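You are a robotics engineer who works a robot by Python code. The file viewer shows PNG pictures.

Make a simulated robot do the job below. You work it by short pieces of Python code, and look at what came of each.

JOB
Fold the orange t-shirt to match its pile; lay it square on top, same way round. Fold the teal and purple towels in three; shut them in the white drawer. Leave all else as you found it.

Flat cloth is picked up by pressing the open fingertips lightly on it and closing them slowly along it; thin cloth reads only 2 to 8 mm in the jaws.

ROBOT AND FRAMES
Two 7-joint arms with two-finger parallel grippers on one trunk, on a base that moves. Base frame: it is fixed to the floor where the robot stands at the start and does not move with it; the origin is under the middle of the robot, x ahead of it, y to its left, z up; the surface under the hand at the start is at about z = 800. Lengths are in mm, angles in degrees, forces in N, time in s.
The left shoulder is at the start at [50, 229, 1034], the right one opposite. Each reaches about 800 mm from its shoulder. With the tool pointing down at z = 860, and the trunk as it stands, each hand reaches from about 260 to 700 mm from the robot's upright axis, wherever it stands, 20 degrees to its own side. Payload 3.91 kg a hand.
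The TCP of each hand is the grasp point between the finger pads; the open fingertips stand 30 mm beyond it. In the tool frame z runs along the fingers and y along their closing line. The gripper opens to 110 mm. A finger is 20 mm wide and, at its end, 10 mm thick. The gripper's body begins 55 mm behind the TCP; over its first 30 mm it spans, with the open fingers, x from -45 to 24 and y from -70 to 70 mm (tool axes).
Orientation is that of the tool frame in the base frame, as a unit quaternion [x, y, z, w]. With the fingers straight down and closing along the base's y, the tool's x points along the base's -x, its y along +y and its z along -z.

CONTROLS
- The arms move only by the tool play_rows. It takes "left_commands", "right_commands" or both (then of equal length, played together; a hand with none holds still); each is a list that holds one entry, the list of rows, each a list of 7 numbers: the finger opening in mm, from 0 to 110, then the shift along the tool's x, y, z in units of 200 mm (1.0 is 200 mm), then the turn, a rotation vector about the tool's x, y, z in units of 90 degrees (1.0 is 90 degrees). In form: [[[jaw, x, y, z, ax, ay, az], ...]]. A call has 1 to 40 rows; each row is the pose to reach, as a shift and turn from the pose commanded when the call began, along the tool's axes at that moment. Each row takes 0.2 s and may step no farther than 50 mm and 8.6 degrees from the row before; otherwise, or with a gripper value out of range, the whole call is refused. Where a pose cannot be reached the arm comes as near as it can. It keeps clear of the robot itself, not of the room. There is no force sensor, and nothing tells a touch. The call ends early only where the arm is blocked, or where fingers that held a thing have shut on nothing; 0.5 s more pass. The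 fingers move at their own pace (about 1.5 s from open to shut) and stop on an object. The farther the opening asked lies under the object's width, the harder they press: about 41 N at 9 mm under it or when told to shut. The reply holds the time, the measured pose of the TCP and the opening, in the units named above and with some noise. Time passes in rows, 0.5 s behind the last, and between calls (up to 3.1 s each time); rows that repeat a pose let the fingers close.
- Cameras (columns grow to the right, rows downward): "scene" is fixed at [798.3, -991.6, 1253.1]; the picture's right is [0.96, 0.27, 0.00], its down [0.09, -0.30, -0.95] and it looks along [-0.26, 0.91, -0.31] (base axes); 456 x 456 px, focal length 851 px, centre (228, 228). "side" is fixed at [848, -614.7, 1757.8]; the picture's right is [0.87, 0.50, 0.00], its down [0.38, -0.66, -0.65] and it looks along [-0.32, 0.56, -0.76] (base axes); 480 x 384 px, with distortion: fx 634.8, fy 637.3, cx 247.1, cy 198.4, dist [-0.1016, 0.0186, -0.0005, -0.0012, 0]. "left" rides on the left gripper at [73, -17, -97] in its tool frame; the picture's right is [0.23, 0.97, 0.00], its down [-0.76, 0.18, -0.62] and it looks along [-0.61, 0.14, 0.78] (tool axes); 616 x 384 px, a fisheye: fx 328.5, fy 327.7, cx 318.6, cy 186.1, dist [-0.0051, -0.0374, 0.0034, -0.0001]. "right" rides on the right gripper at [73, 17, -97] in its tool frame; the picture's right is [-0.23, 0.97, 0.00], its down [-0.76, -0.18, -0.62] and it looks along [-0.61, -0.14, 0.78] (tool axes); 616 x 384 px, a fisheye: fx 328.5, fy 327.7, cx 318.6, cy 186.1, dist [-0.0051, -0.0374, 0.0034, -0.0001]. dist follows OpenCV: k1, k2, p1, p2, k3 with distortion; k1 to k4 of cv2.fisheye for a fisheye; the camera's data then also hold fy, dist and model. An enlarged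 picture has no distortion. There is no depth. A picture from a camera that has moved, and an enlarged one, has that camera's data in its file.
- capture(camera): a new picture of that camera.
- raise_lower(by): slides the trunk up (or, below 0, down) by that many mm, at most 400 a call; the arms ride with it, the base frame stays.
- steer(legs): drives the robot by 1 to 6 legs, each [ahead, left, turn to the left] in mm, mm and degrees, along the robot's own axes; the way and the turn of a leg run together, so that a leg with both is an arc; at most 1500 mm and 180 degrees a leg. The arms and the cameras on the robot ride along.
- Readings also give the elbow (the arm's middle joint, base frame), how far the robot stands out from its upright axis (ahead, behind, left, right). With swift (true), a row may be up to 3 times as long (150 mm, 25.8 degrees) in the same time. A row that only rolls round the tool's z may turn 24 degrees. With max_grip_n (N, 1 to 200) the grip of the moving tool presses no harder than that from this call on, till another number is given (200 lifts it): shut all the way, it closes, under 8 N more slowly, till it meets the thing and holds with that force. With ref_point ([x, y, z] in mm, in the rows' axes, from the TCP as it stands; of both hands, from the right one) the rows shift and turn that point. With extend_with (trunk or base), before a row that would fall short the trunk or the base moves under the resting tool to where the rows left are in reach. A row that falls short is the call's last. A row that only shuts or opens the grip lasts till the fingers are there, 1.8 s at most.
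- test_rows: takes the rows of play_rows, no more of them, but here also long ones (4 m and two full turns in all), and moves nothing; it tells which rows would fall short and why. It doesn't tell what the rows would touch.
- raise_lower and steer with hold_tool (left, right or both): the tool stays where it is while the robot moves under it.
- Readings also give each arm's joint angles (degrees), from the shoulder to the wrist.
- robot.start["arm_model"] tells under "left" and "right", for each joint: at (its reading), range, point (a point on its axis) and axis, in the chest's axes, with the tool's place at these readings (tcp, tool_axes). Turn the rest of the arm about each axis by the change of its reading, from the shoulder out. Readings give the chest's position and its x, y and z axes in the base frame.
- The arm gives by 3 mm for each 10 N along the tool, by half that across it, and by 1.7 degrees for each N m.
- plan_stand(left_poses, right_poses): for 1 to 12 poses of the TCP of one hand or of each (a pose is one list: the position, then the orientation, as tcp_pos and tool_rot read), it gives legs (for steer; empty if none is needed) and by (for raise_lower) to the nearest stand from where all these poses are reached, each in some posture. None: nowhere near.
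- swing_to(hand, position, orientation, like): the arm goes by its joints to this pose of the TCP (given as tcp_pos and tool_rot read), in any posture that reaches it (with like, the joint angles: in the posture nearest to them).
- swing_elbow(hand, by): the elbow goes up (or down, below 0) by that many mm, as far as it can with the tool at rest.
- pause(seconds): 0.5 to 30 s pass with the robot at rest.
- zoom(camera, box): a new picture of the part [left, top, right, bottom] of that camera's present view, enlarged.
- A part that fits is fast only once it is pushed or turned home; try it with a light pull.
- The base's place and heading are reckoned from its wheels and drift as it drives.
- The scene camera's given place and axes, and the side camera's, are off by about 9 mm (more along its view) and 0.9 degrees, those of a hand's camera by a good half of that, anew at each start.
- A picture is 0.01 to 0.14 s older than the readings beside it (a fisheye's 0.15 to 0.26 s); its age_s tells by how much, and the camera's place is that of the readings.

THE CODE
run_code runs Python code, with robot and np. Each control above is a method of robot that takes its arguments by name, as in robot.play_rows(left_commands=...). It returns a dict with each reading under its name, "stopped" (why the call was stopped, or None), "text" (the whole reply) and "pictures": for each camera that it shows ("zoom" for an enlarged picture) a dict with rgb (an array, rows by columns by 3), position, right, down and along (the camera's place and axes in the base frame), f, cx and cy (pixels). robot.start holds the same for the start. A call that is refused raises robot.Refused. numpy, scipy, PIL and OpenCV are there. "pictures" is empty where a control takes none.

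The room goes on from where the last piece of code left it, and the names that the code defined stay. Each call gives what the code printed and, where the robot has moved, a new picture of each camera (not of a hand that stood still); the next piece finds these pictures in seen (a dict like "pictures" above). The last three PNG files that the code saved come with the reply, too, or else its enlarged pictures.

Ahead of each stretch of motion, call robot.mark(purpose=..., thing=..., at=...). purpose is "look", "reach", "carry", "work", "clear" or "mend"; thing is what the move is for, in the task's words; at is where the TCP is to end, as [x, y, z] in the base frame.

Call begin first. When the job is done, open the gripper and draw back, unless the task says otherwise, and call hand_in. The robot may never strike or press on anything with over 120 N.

Request:
begin()

```text
The code runs in /workdir/runs/start0.
time_s: 0.0
left_tcp_pos: [524.9, 227.0, 999.1]
left_tool_rot: [0.002, 1.0, 0.004, -0.002]
left_opening: 109.9
left_joint angles: [116.8, 36.9, -104.3, 77.7, 110.1, -97.1, 39.1]
left_elbow: [284.0, 400.0, 1146.9]
right_tcp_pos: [375.2, -187.5, 1025.9]
right_tool_rot: [0.003, 1.0, -0.001, -0.002]
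right_opening: 109.9
right_joint angles: [126.3, 47.8, -98.8, 111.8, -60.6, 98.3, -115.5]
right_elbow: [231.0, -444.8, 1164.1]
trunk travel left (down, up): [-254.0, 249.0]
robot x, y, heading: [-1.8, 0.4, 0.0]
stands out: [580.0, 300.0, 470.0, 510.0]
chest position: [-0.0, -0.0, 1034.4]
chest axes: [[1.0, 0.0, 0.0], [0.0, 1.0, 0.0], [0.0, 0.0, 1.0]]
at 0 s; pictures: scene, right, left, side
```

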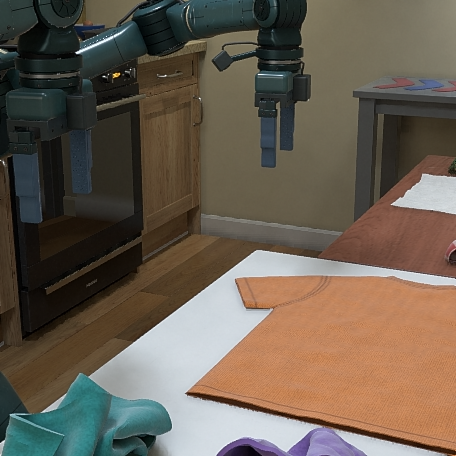

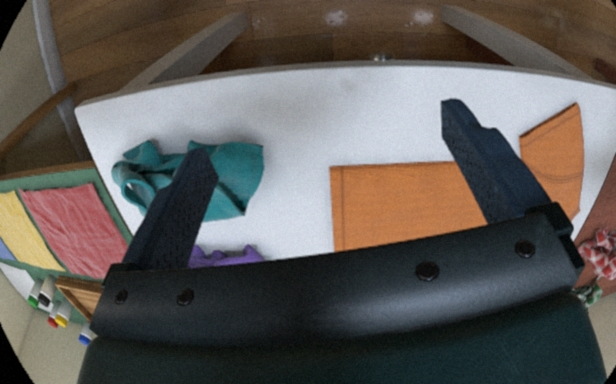

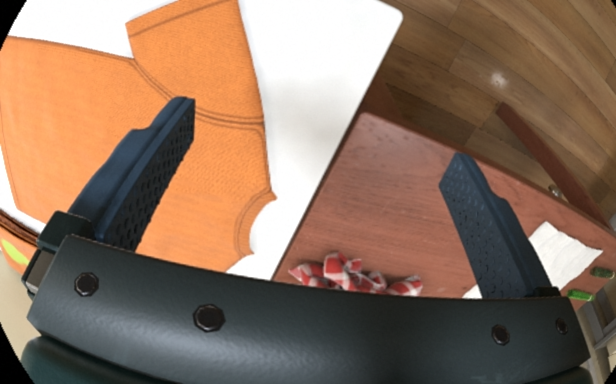

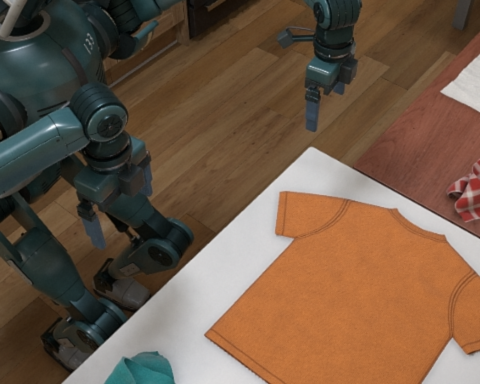

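```python
import json
from PIL import Image
s=robot.start
for k,v in s.items():
    if k not in('pictures','text'): print(k, v)
for c,p in s['pictures'].items():
    print(c,{k:(v if k!='rgb' else v.shape) for k,v in p.items()})
for c in ['left','right','side']:
    im=Image.fromarray(s['pictures'][c]['rgb']); im.resize((im.width*2,im.height*2),Image.LANCZOS).save(f'{c}0.png')
```

```text
stopped None
time_s 0.0
left_tcp_pos [524.9, 227.0, 999.1]
left_tool_rot [0.002, 1.0, 0.004, -0.002]
left_opening 109.9
left_joint angles [116.8, 36.9, -104.3, 77.7, 110.1, -97.1, 39.1]
left_elbow [284.0, 400.0, 1146.9]
right_tcp_pos [375.2, -187.5, 1025.9]
right_tool_rot [0.003, 1.0, -0.001, -0.002]
right_opening 109.9
right_joint angles [126.3, 47.8, -98.8, 111.8, -60.6, 98.3, -115.5]
right_elbow [231.0, -444.8, 1164.1]
trunk travel left (down, up) [-254.0, 249.0]
robot x, y, heading [-1.8, 0.4, 0.0]
stands out [580.0, 300.0, 470.0, 510.0]
chest position [-0.0, -0.0, 1034.4]
chest axes [[1.0, 0.0, 0.0], [0.0, 1.0, 0.0], [0.0, 0.0, 1.0]]
arm_model {'left': {'at': [116.79, 36.91, -104.29, 77.74, 110.06, -97.15, 39.12], 'range': [[-66.0, 170.0], [-23.0, 147.0], [-147.0, 147.0], [2.0, 144.0], [-164.0, 164.0], [-115.0, 115.0], [-172.0, 172.0]], 'point': [[50.0, 164.6, 0.0], [50.0, 229.0, 0.0], [116.4, 284.9, 33.5], [283.9, 399.7, 112.5], [368.9, 354.3, 130.7], [525.5, 225.8, 154.7], [525.3, 226.2, 99.7]], 'axis': [[0.0, -1.0, 0.0], [-0.4507, 0.0, 0.8927], [-0.7137, -0.6006, -0.3604], [0.3044, 0.1974, -0.9319], [-0.768, 0.6296, -0.1175], [-0.6337, -0.7736, -0.0028], [0.0036, -0.0066, 1.0]], 'slides': [False, False, False, False, False, False, False], 'tcp': [524.9, 227.1, -35.3], 'tool_axes': [[-1.0, 0.0035, 0.0036], [0.0035, 1.0, 0.0066], [-0.0036, 0.0066, -1.0]]}, 'right': {'at': [126.33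, 47.82, -98.83, 111.79, -60.58, 98.28, -115.51], 'range': [[-66.0, 170.0], [-23.0, 147.0], [-147.0, 147.0], [2.0, 144.0], [-164.0, 164.0], [-115.0, 115.0], [-172.0, 172.0]], 'point': [[50.0, -164.6, 0.0], [50.0, -229.0, 0.0], [100.3, -297.9, 37.0], [231.3, -445.5, 129.5], [287.8, -368.7, 152.7], [375.8, -186.9, 181.3], [375.6, -187.1, 126.3]], 'axis': [[0.0, -1.0, 0.0], [0.5925, 0.0, -0.8056], [0.5409, -0.741, 0.3978], [-0.4938, 0.1031, 0.8635], [0.4315, 0.8912, 0.1403], [-0.9002, 0.4355, 0.0022], [-0.0036, -0.0025, -1.0]], 'slides': [False, False, False, False, False, False, False], 'tcp': [375.2, -187.4, -8.7], 'tool_axes': [[-1.0, 0.0053, 0.0036], [0.0053, 1.0, -0.0025], [-0.0036, -0.0025, -1.0]]}}
scene {'position': array([ 798.3, -991.6, 1253.1]), 'right': array([0.9615, 0.2746, 0.    ]), 'down': array([ 0.0862, -0.3017, -0.9495]), 'along': array([-0.2608,  0.913 , -0.3138]), 'f': 850.9, 'cx': 228.0, 'cy': 228.0, 'age_s': 0.027, 'rgb': (456, 456, 3)}
right {'position': array([ 303.6, -169.5, 1122.5]), 'right': array([ 0.2325,  0.9726, -0.0054]), 'down': array([ 0.7632, -0.179 ,  0.6209]), 'along': array([ 0.6029, -0.1485, -0.7839]), 'f': 328.5, 'cx': 318.6, 'cy': 186.1, 'fy': 327.7, 'dist': array([-0.0051, -0.0374,  0.0034, -0.0001]), 'model': 'fisheye', 'age_s': 0.249, 'rgb': (384, 616, 3)}
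left {'position': array([ 452.4,  209.2, 1096.4]), 'right': array([-0.2236,  0.9747,  0.0053]), 'down': array([0.7649, 0.1721, 0.6207]), 'along': array([ 0.6041,  0.1429, -0.784 ]), 'f': 328.5, 'cx': 318.6, 'cy': 186.1, 'fy': 327.7, 'dist': array([-0.0051, -0.0374,  0.0034, -0.0001]), 'model': 'fisheye', 'age_s': 0.237, 'rgb': (384, 616, 3)}
side {'position': array([ 848. , -614.7, 1757.8]), 'right': array([0.8686, 0.4956, 0.    ]), 'down': array([ 0.3766, -0.66  , -0.6501]), 'along': array([-0.3222,  0.5646, -0.7599]), 'f': 634.8, 'cx': 247.1, 'cy': 198.4, 'fy': 637.3, 'dist': array([-0.1016,  0.0186, -0.0005, -0.0012,  0.    ]), 'model': 'radial', 'age_s': 0.025, 'rgb': (384, 480, 3)}
at 0 s; pictures: left0.png, right0.png, side0.png
```

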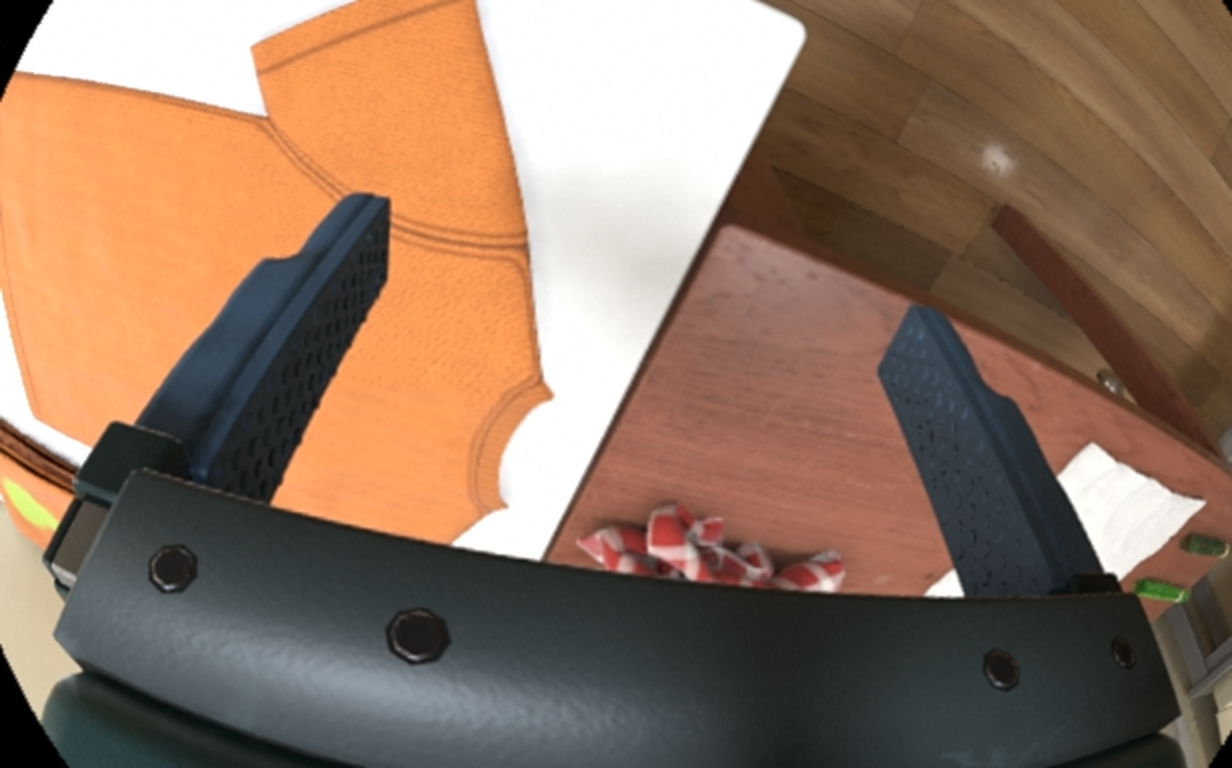

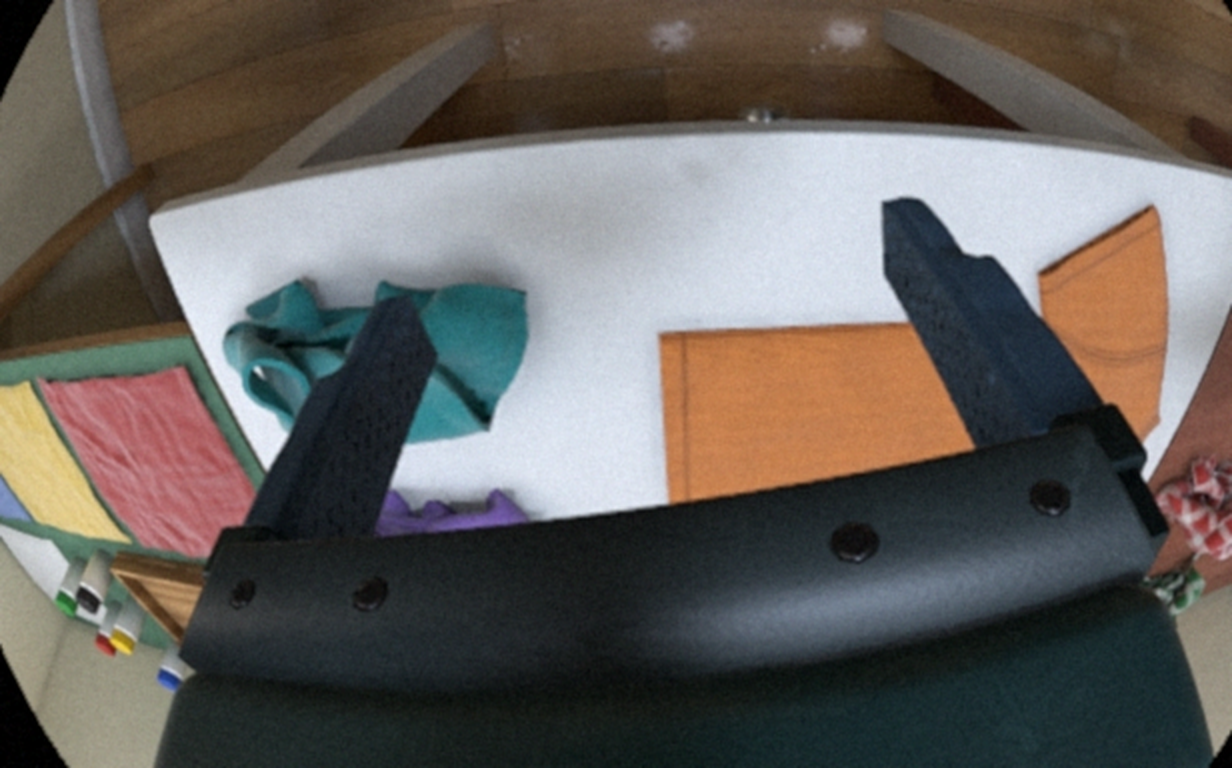

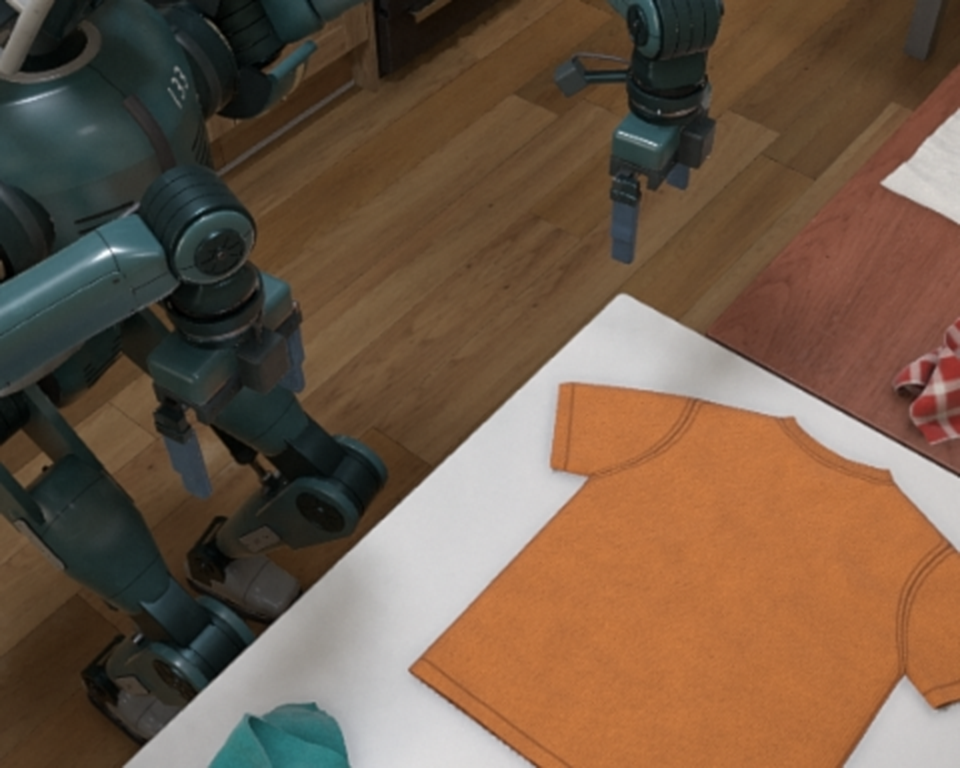

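```python
import cv2
from scipy.spatial.transform import Rotation as R
from PIL import ImageDraw
def proj(p,P):
    P=np.asarray(P,float); d=P-np.asarray(p['position'])
    X=d@np.asarray(p['right']);Y=d@np.asarray(p['down']);Z=d@np.asarray(p['along'])
    fx=p['f'];fy=p.get('fy',fx);m=p.get('model')
    if m=='fisheye':
        r=np.hypot(X,Y);th=np.arctan2(r,Z);k=p['dist']
        td=th*(1+k[0]*th**2+k[1]*th**4+k[2]*th**6+k[3]*th**8)
        s=td/np.maximum(r,1e-9);u=X*s;v=Y*s
        bad=th>1.45
    else:
        u=X/Z;v=Y/Z;bad=Z<=0
        if m=='radial':
            k=p['dist'];r2=u*u+v*v;bad=bad|(r2>1.0);c=1+k[0]*r2+k[1]*r2**2+k[4]*r2**3
            u,v=u*c+2*k[2]*u*v+k[3]*(r2+2*u*u),v*c+k[2]*(r2+2*v*v)+2*k[3]*u*v
    U=np.where(bad,-1e4,u*fx+p['cx']);V=np.where(bad,-1e4,v*fy+p['cy'])
    return np.stack([U,V],-1)
def ray(p,uv):
    fx=p['f'];fy=p.get('fy',fx);m=p.get('model')
    u=(uv[0]-p['cx'])/fx;v=(uv[1]-p['cy'])/fy
    if m=='fisheye':
        td=np.hypot(u,v);k=p['dist'];th=td
        for i in range(30):
            f=th*(1+k[0]*th**2+k[1]*th**4+k[2]*th**6+k[3]*th**8)-td
            df=1+3*k[0]*th**2+5*k[1]*th**4+7*k[2]*th**6+9*k[3]*th**8
            th-=f/df
        c=np.array([np.sin(th)*u/max(td,1e-9),np.sin(th)*v/max(td,1e-9),np.cos(th)])
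    elif m=='radial':
        q=cv2.undistortPoints(np.array([[[u,v]]],float),np.eye(3),np.asarray(p['dist'],float))[0,0]
        c=np.array([q[0],q[1],1])
    else: c=np.array([u,v,1])
    d=c[0]*np.asarray(p['right'])+c[1]*np.asarray(p['down'])+c[2]*np.asarray(p['along'])
    return d/np.linalg.norm(d)
def hit(p,uv,z=800):
    d=ray(p,uv);o=np.asarray(p['position']);return o+d*(z-o[2])/d[2]
def tri(lst):
    A=np.zeros((3,3));b=np.zeros(3);rs=[]
    for p,uv in lst:
        d=ray(p,uv);o=np.asarray(p['position']);M=np.eye(3)-np.outer(d,d);A+=M;b+=M@o;rs.append((M,o))
    X=np.linalg.solve(A,b);return X,[round(float(np.linalg.norm(M@(X-o))),1) for M,o in rs]
def ortho(p,xr=(200,1200),yr=(-900,500),z=800,s=0.8,grid=100,name=None):
    # up = +x, left = +y
    xs=np.arange(xr[1],xr[0],-1/s);ys=np.arange(yr[1],yr[0],-1/s)
    Yg,Xg=np.meshgrid(ys,xs);P=np.stack([Xg,Yg,np.full_like(Xg,z)],-1)
    uv=proj(p,P).astype(np.float32)
    im=cv2.remap(np.ascontiguousarray(p['rgb']),uv[...,0],uv[...,1],cv2.INTER_CUBIC)
    im=Image.fromarray(im)
    if grid:
        d=ImageDraw.Draw(im,'RGBA')
        for x in range(int(np.ceil(xr[0]/grid))*grid,int(xr[1])+1,grid):
            r=(xr[1]-x)*s;d.line([(0,r),(im.width,r)],fill=(0,255,255,70));d.text((2,r+1),str(x),fill=(255,0,0,255))
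        for y in range(int(np.ceil(yr[0]/grid))*grid,int(yr[1])+1,grid):
            c=(yr[1]-y)*s;d.line([(c,0),(c,im.height)],fill=(0,255,255,70));d.text((c+2,2),str(y),fill=(255,0,0,255))
    if name: im.save(name)
    return im
P0=robot.start['pictures']
for c in ['side','left','right']: ortho(P0[c],name=f'o_{c}.png')
print('table corner',tri([(P0['side'],(311.5,146)),(P0['scene'],(256,250)),(P0['left'],(404,11))]))
print('hem corner',tri([(P0['side'],(204.5,335)),(P0['scene'],(186,393)),(P0['right'],(330,166))]))
print('sleeve',tri([(P0['side'],(280,191.5)),(P0['scene'],(235,278)),(P0['right'],(577,102))]))
print('sleeve2',tri([(P0['side'],(275.5,234)),(P0['scene'],(246,308)),(P0['right'],(520,137)),(P0['left'],(125.5,23))]))
```

```text
table corner (array([476.40597963, 305.68250779, 775.65967177]), [9.0, 2.5, 7.6])
hem corner (array([ 527.84886017, -206.40018635,  793.72930342]), [7.7, 4.9, 4.6])
sleeve (array([489.6549698 , 143.77713734, 792.5038899 ]), [6.0, 7.6, 5.1])
sleeve2 (array([529.72216735,  37.66342919, 797.59348439]), [9.5, 9.5, 3.9, 9.0])
at 0 s; pictures: o_side.png, o_left.png, o_right.png
```

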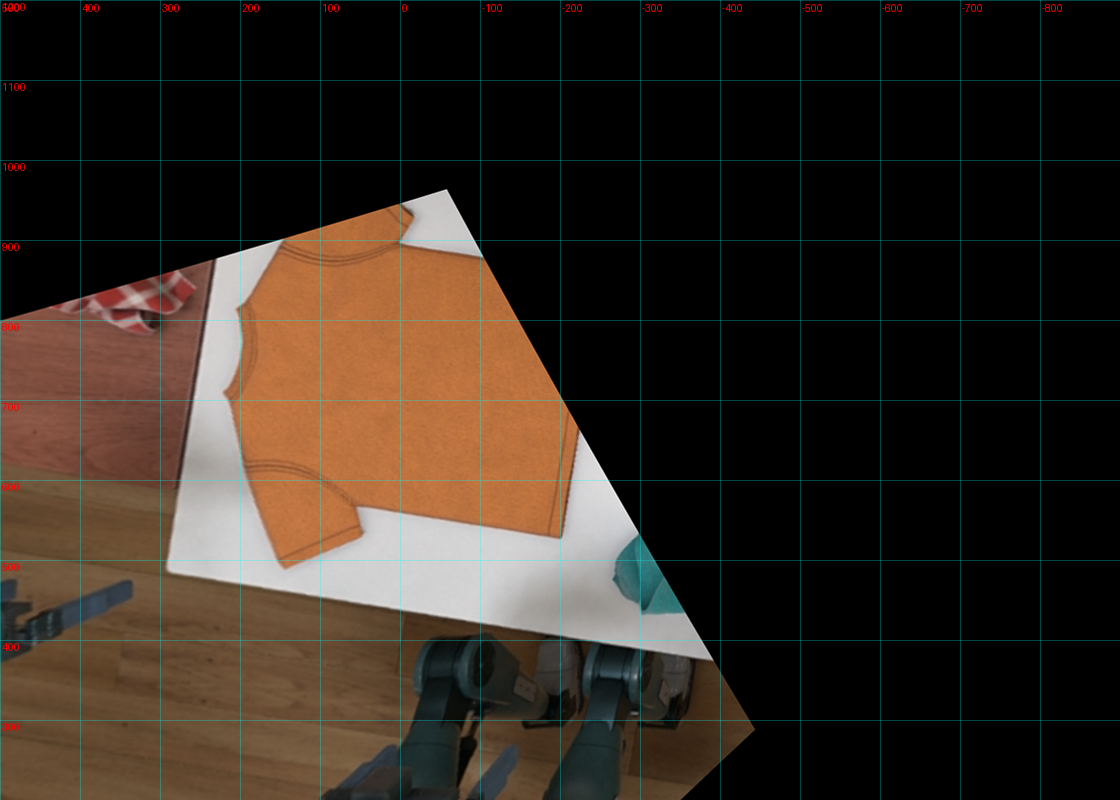

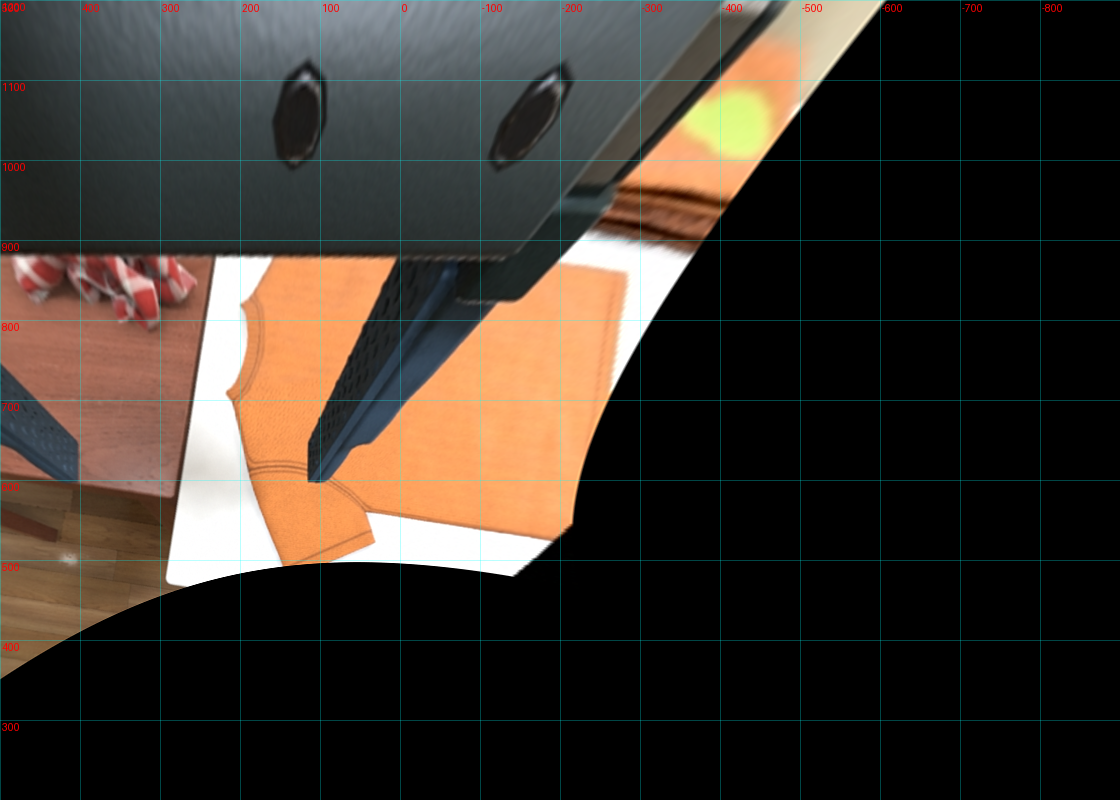

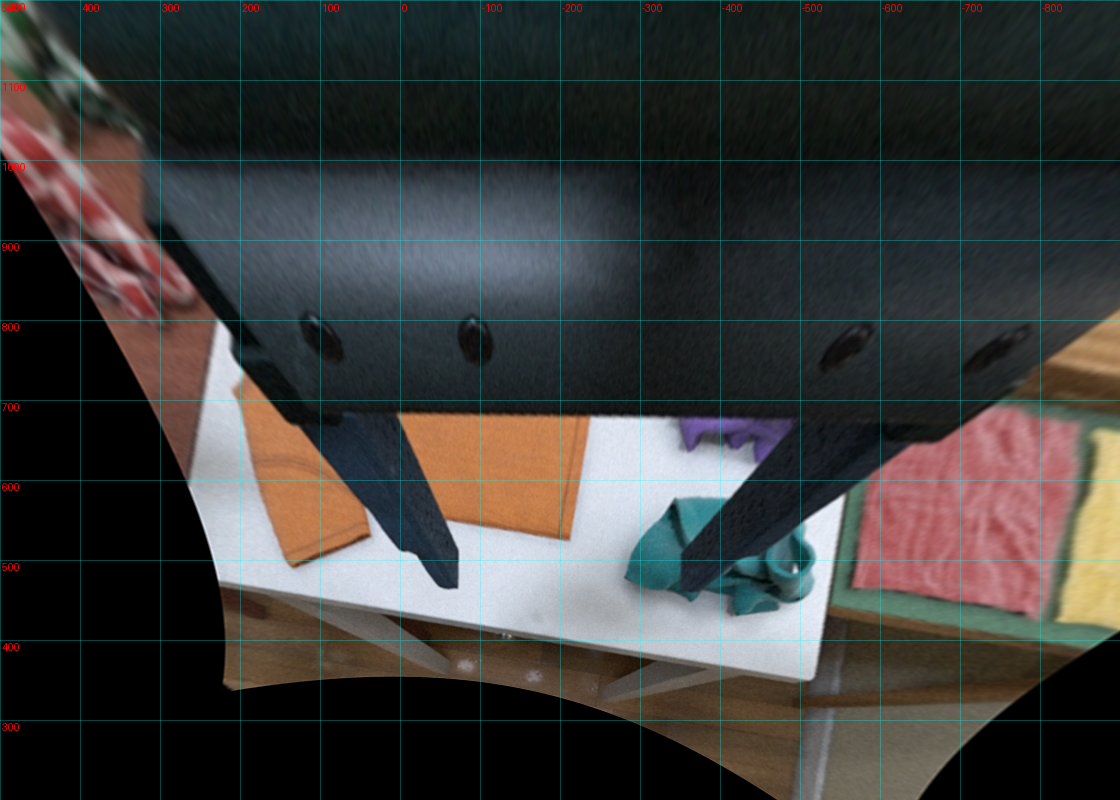

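```python
r=robot.zoom(camera='left',box=[0,180,100,300]); Image.fromarray(r['pictures']['zoom']['rgb']).save('z1.png')
r=robot.zoom(camera='side',box=[0,130,240,384]); Image.fromarray(r['pictures']['zoom']['rgb']).save('z2.png')
r=robot.zoom(camera='right',box=[320,20,440,100]); Image.fromarray(r['pictures']['zoom']['rgb']).save('z3.png')
print(r['text']); print({k:v for k,v in r['pictures']['zoom'].items() if k!='rgb'})
for uv in [(150,300),(90,370),(192,238)]:
    print(uv,[hit(P0['side'],uv,z).round() for z in (0,100,200)])
```

```text
4.39 times; it has an f, cx and cy of its own
{'position': array([ 303.6, -169.5, 1122.5]), 'right': array([ 0.2325,  0.9726, -0.0054]), 'down': array([ 0.7632, -0.179 ,  0.6209]), 'along': array([ 0.6029, -0.1485, -0.7839]), 'f': 1442.2, 'cx': -6.6, 'cy': 928.6, 'age_s': 0.249}
(150, 300) [array([ 44., 164.,   0.]), array([ 90., 120., 100.]), array([135.,  75., 200.])]
(90, 370) [array([  28., -127.,    0.]), array([  75., -154.,  100.]), array([ 122., -182.,  200.])]
(192, 238) [array([ 26., 441.,   0.]), array([ 73., 381., 100.]), array([120., 321., 200.])]
at 0 s; pictures: z1.png, z2.png, z3.png
```

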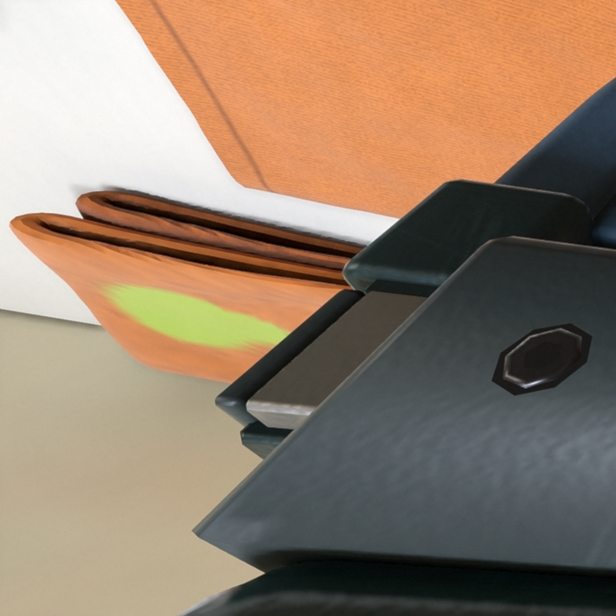

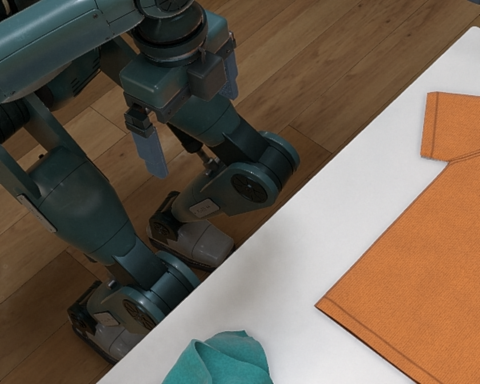

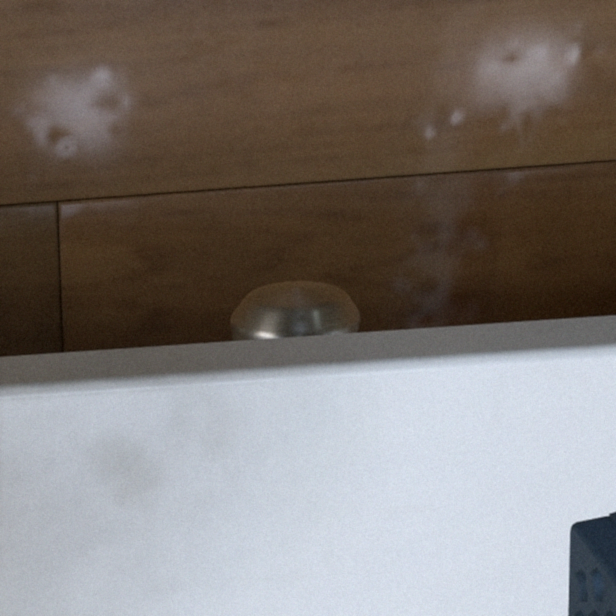

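```python
def hity(p,uv,y):
    d=ray(p,uv);o=np.asarray(p['position']);return o+d*(y-o[1])/d[1]
for n,uv,ys in [('Lknee',(192,238),(100,130,160)),('Lknee hub',(162,252),(50,80)),('Rknee',(127,320),(-100,-130)),('chest',(104,62),(0,50)),('Lthigh',(150,200),(100,130))]:
    print(n,[hity(P0['side'],uv,y).round() for y in ys])
im=Image.fromarray(P0['side']['rgb']).resize((1440,1152),Image.LANCZOS);d=ImageDraw.Draw(im)
for y,col in((0,'red'),(-110,'yellow'),(110,'cyan')):
  for z in (400,600,800,1000):
    pts=proj(P0['side'],[[x,y,z] for x in (0,100,200,300)])*3
    d.line([tuple(q) for q in pts],fill=col)
    for q in pts:d.ellipse([q[0]-2,q[1]-2,q[0]+2,q[1]+2],fill=col)
    d.text(tuple(pts[-1]),f'y{y} z{z}',fill=col)
im.crop((0,0,900,1152)).save('body.png')

RD=R.from_quat([0,1,0,0])
def ori(yaw=0,tilt=0,roll=0,side=0):
    # roll: about the fingers (as yaw when pointing down); tilt: fingers lean toward heading 'yaw'; side: lean to the left
    return R.from_euler('z',yaw,degrees=True)*R.from_euler('y',-tilt,degrees=True)*R.from_euler('x',side,degrees=True)*R.from_euler('z',roll,degrees=True)*RD
ST={}
CMD={}
def upd(r):
    for k,v in r.items():
        if k not in('pictures','text'): ST[k]=v
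def sync(h=None):
    for hh in ([h] if h else ['left','right']):
        j=CMD[hh][2] if hh in CMD else 110
        CMD[hh]=(np.array(ST[hh+'_tcp_pos'],float),R.from_quat(ST[hh+'_tool_rot']),j)
upd(robot.start);sync()
def torow(h,pose):
    p0,R0,_=CMD[h];p,Rr,j=pose
    return [float(np.clip(j,0,110))]+list(R0.inv().apply(np.asarray(p,float)-p0)/200)+list((R0.inv()*Rr).as_rotvec(degrees=True)/90)
def test(**kw):
    a={h+'_commands':[[torow(h,q) for q in kw[h]]] for h in kw}
    r=robot.test_rows(**a);return r['text']
print(test(right=[([480,-230,1200],ori(-9,15),110)]))
print(test(right=[([480,-230,1170],ori(-9,25),110)]))
```

```text
Lknee [array([291., 100., 567.]), array([268., 130., 517.]), array([245., 160., 467.])]
Lknee hub [array([236.,  50., 534.]), array([209.,  80., 478.])]
Rknee [array([ 226., -100.,  431.]), array([ 262., -130.,  509.])]
chest [array([ 227.,    0., 1117.]), array([ 176.,   50., 1065.])]
Lthigh [array([181., 100., 640.]), array([153., 130., 593.])]
every row is in reach
every row is in reach
at 0 s; pictures: scene, side, body.png
```

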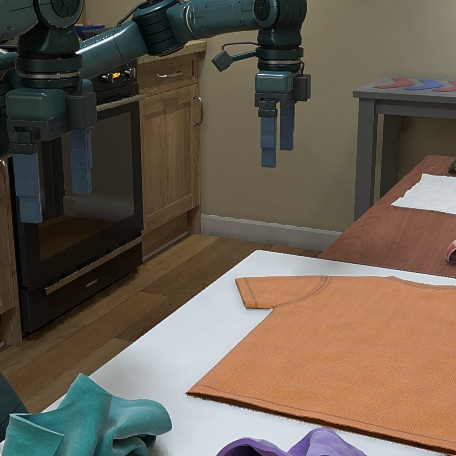

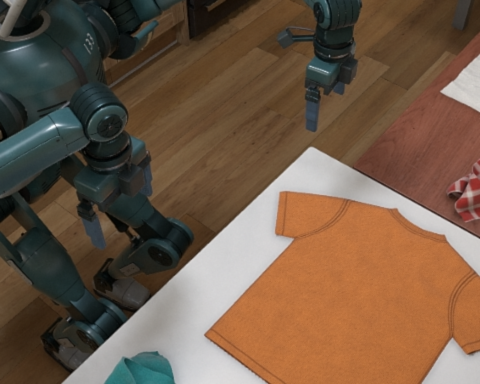

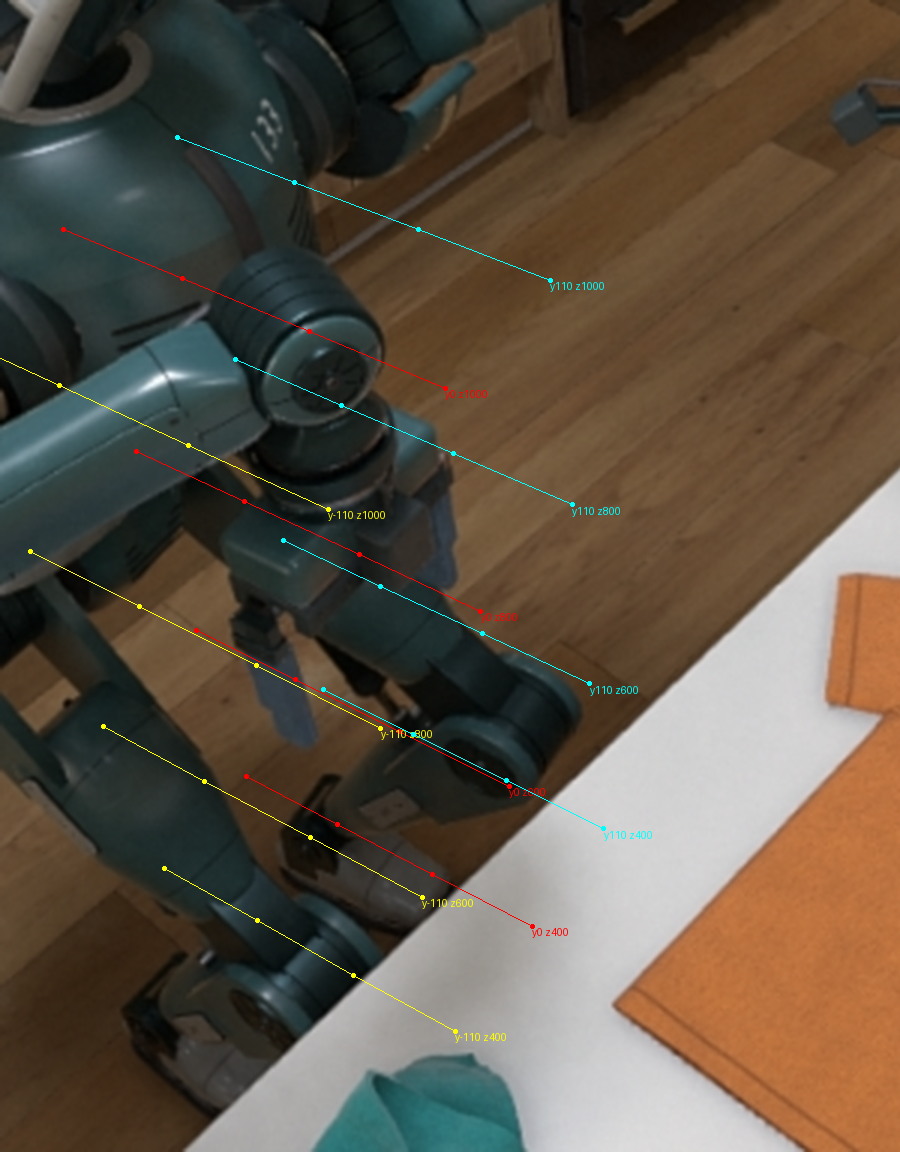

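```python
from scipy.spatial.transform import Slerp
def interp(a,b,t):
    return (np.asarray(a[0],float)*(1-t)+np.asarray(b[0],float)*t, a[1]*R.from_rotvec((a[1].inv()*b[1]).as_rotvec()*t), a[2]*(1-t)+b[2]*t)
def plan(v=40,w=7.5,n=None,jawstep=False,**kw):
    # kw: hand -> list of waypoints (pos,rot,jaw); None keeps the last value; n: least rows per segment
    hs=list(kw);out={h:[] for h in hs};cur={h:CMD[h] for h in hs}
    for i in range(len(kw[hs[0]])):
        nx={}
        for h in hs:
            q=kw[h][i] if kw[h][i] is not None else (None,None,None)
            nx[h]=tuple(cur[h][k] if q[k] is None else (np.asarray(q[k],float) if k==0 else q[k]) for k in range(3))
        vi=v[i] if isinstance(v,(list,tuple)) else v
        N=max(1,*[int(np.ceil(max(np.linalg.norm(nx[h][0]-cur[h][0])/vi,np.degrees((cur[h][1].inv()*nx[h][1]).magnitude())/w)-1e-6)) for h in hs])
        if n is not None and n[i]: N=max(N,n[i])
        for k in range(1,N+1):
            for h in hs: out[h].append(interp(cur[h],nx[h],k/N))
        cur=nx
    return out
LAST={}
def play(pl,verbose=True,**opt):
    hs=list(pl);N=len(pl[hs[0]]);i=0
    while i<N:
        m=N-i if N-i<=40 else (40 if N-i>60 else (N-i+1)//2)
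        a={h+'_commands':[[torow(h,q) for q in pl[h][i:i+m]]] for h in hs}
        r=robot.play_rows(**a,**opt);upd(r);LAST['r']=r
        for h in hs: CMD[h]=pl[h][i+m-1]
        i+=m
        if r['stopped']:
            print('STOPPED',r['stopped']);print(r['text'])
            for h in hs: sync(h)
            return r
    if verbose:
        for h in hs:
            e=np.array(ST[h+'_tcp_pos'])-CMD[h][0];ea=np.degrees((CMD[h][1].inv()*R.from_quat(ST[h+'_tool_rot'])).magnitude())
            print(h,'tcp',ST[h+'_tcp_pos'],'err',e.round(1),round(ea,1),'open',ST[h+'_opening'],'J',ST[h+'_joint angles'],'elb',ST[h+'_elbow'])
        print('t',ST['time_s'],'chest',ST['chest position'])
    return r
def go(v=40,w=7.5,n=None,opt={},**kw): return play(plan(v=v,w=w,n=n,**kw),**opt)
def cap(c): return robot.capture(camera=c)['pictures'][c]
def zoom(c,box,name=None):
    p=robot.zoom(camera=c,box=[int(b) for b in box])['pictures']['zoom']
    if name: Image.fromarray(p['rgb']).save(name)
    return p
robot.mark(purpose='look',thing='the pile of t-shirts and the towels',at=[500,-230,1190])
r=go(right=[([500,-230,1190],ori(-12,18),110)])
print(r['text'])
P1=cap('right');ortho(P1,z=795,name='o.png')
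```

```text
right tcp [500.0, -229.6, 1190.4] err [0.  0.4 0.4] 0.3 open 109.9 J [134.8, 33.6, -97.3, 71.7, -73.9, 107.0, -130.4] elb [243.2, -384.0, 1222.0]
t 1.7 chest [-0.0, -0.0, 1034.3]
time_s: 1.7
left_tcp_pos: [524.8, 227.0, 999.2]
left_tool_rot: [0.002, 1.0, 0.004, -0.002]
left_opening: 109.9
left_joint angles: [116.8, 36.9, -104.3, 77.7, 110.1, -97.2, 39.1]
left_elbow: [284.0, 400.0, 1146.9]
right_tcp_pos: [500.0, -229.6, 1190.4]
right_tool_rot: [0.103, 0.982, -0.019, 0.155]
right_opening: 109.9
right_joint angles: [134.8, 33.6, -97.3, 71.7, -73.9, 107.0, -130.4]
right_elbow: [243.2, -384.0, 1222.0]
right joints allow a turn about the tool's z of: [310.0, -40.0]
trunk travel left (down, up): [-254.0, 249.0]
robot x, y, heading: [-1.8, 0.4, 0.0]
stands out: [580.0, 300.0, 470.0, 450.0]
chest position: [-0.0, -0.0, 1034.3]
chest axes: [[1.0, 0.0, 0.0], [0.0, 1.0, 0.0], [0.0, 0.0, 1.0]]
at 2 s; pictures: scene, right, side, o.png
```

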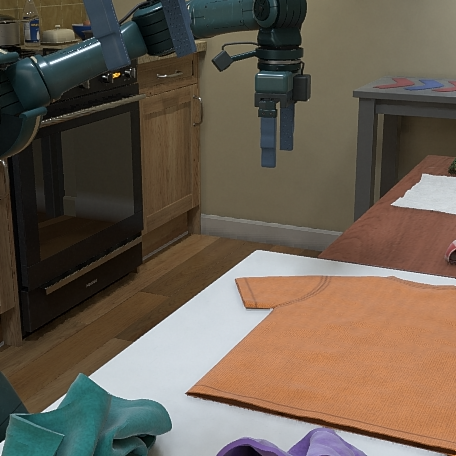

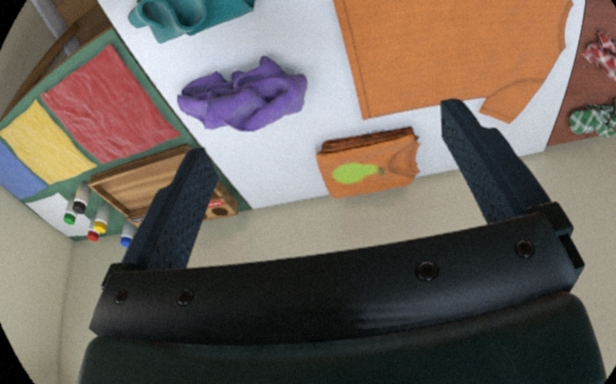

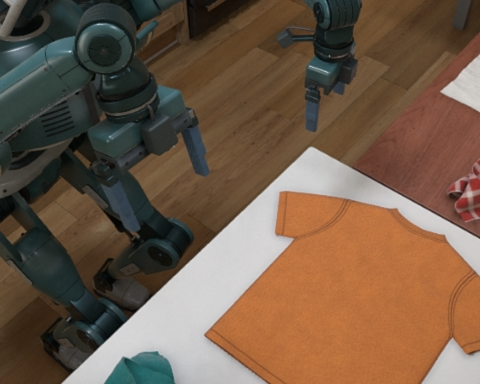

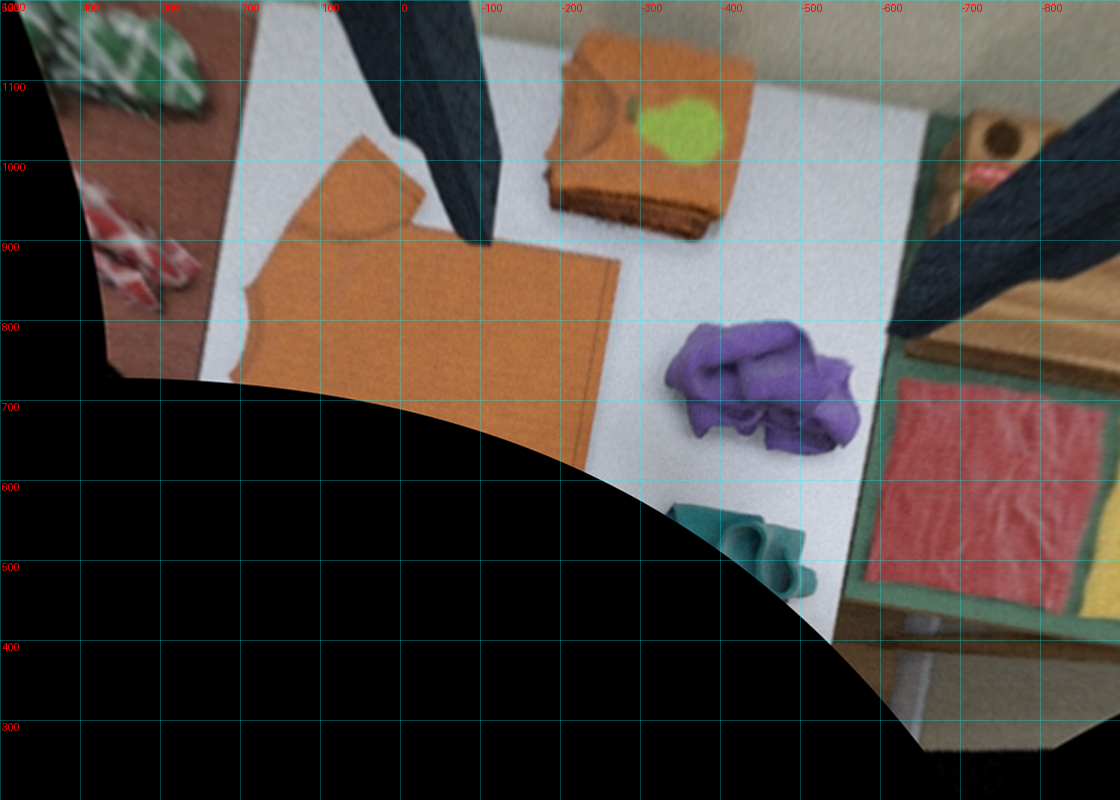

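```python
Zp=zoom('right',[305,100,430,215],'z1.png')
Zt=zoom('right',[165,30,320,150],'z2.png')
Zs=zoom('right',[330,0,600,170],'z3.png')
print({k:v for k,v in Zp.items() if k!='rgb'})
```

```text
{'position': array([ 407.4, -191.6, 1259.5]), 'right': array([0.4138, 0.9081, 0.0633]), 'down': array([ 0.4861, -0.2792,  0.8282]), 'along': array([ 0.7697, -0.3119, -0.5569]), 'f': 1521.8, 'cx': 64.4, 'cy': 451.6, 'age_s': 0.253}
at 2 s; pictures: z1.png, z2.png, z3.png
```

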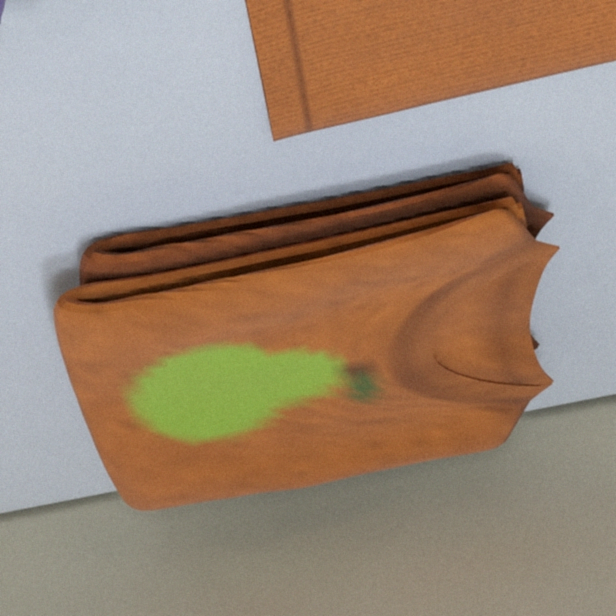

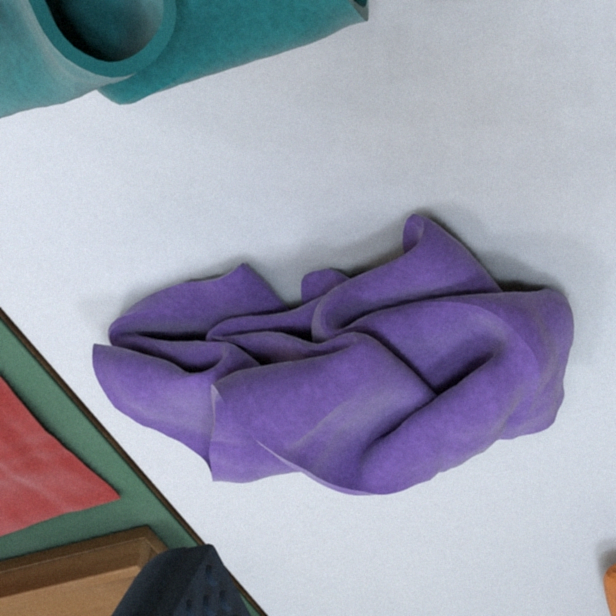

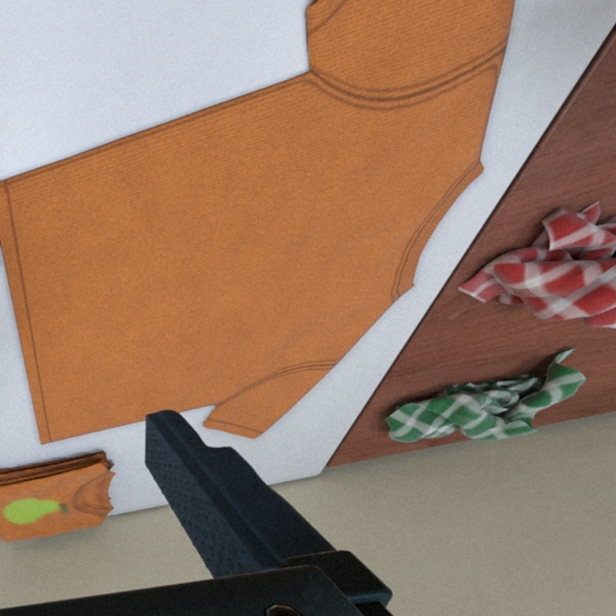

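```python
ZL=zoom('left',[0,180,100,300],'z1.png')
Zside=zoom('side',[190,130,480,384],'z2.png')
Zsc=zoom('scene',[170,230,456,456],'z3.png')
print('far hem corner',tri([(Zp,(274,140)),(ZL,(243,185))]))
print('pile near-right top',tri([(Zp,(55,305)),(ZL,(10,224))]))
print('pile near-right lower',tri([(Zp,(80,262)),(ZL,(76,203))]))
print('pile far-right top',tri([(Zp,(130,505)),(ZL,(138,368))]))
print('pear bottom',tri([(Zp,(128,398)),(ZL,(112,300))]))
```

```text
far hem corner (array([ 857.07664146, -273.31652017,  808.55692128]), [5.1, 5.1])
pile near-right top (array([ 884.23303597, -384.77194344,  835.59521368]), [1.7, 1.7])
pile near-right lower (array([ 883.49531176, -371.33921744,  816.4249258 ]), [2.2, 2.2])
pile far-right top (array([1053.54592665, -418.33547888,  838.23891443]), [0.4, 0.4])
pear bottom (array([ 964.96702175, -383.62317011,  834.89960903]), [1.7, 1.7])
at 2 s; pictures: z1.png, z2.png, z3.png
```

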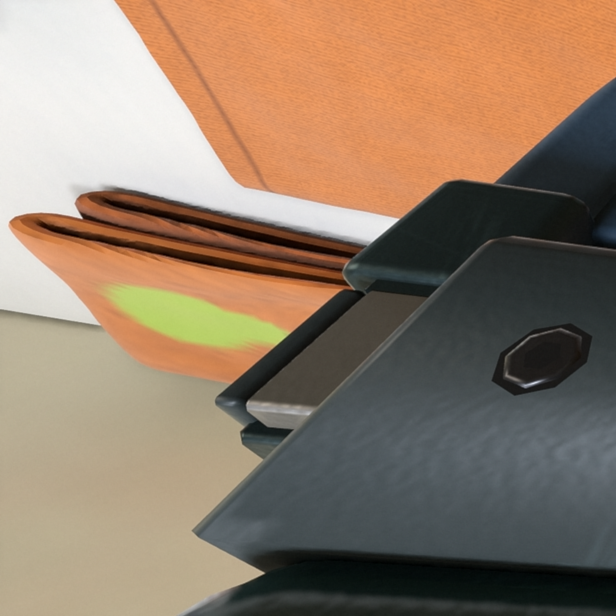

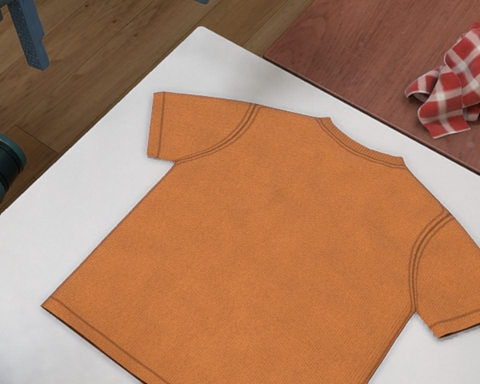

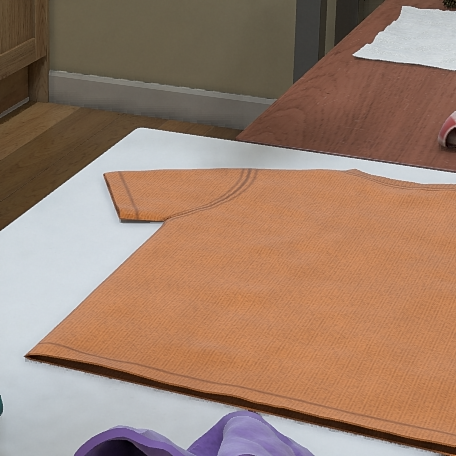

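```python
def toolpose(h): return np.array(ST[h+'_tcp_pos']),R.from_quat(ST[h+'_tool_rot'])
def montage(ims,name,cols=2):
    w=max(i.width for i in ims);hh=max(i.height for i in ims);rows=(len(ims)+cols-1)//cols
    M=Image.new('RGB',(w*cols,hh*rows))
    for k,i in enumerate(ims):M.paste(i,((k%cols)*w,(k//cols)*hh))
    M.save(name)
FT={}
ims=[]
for h,boxes in(('left',[[130,70,230,170],[410,130,510,230]]),('right',[[150,125,250,225],[410,75,510,175]])):
    p,Rr=toolpose(h)
    for b,sy in zip(boxes,(-1,1)):
        Z=zoom(h,b);FT[h,sy]=(Z,p,Rr)
        im=Image.fromarray((255*(Z['rgb']/255.)**0.6).astype(np.uint8));d=ImageDraw.Draw(im)
        pts=[p+Rr.apply(q) for q in [(-10,55*sy,0),(-10,55*sy,30),(10,55*sy,30),(10,55*sy,0),(10,55*sy,30),(10,65*sy,30),(10,65*sy,0)]]
        d.line([tuple(q) for q in proj(Z,pts)],fill='red');ims.append(im)
montage(ims,'ft.png')
ZL2=zoom('left',[100,0,420,290],'z1.png')
ZL3=zoom('left',[0,0,160,160],'z2.png')
```

```text
at 2 s; pictures: ft.png, z1.png, z2.png
```

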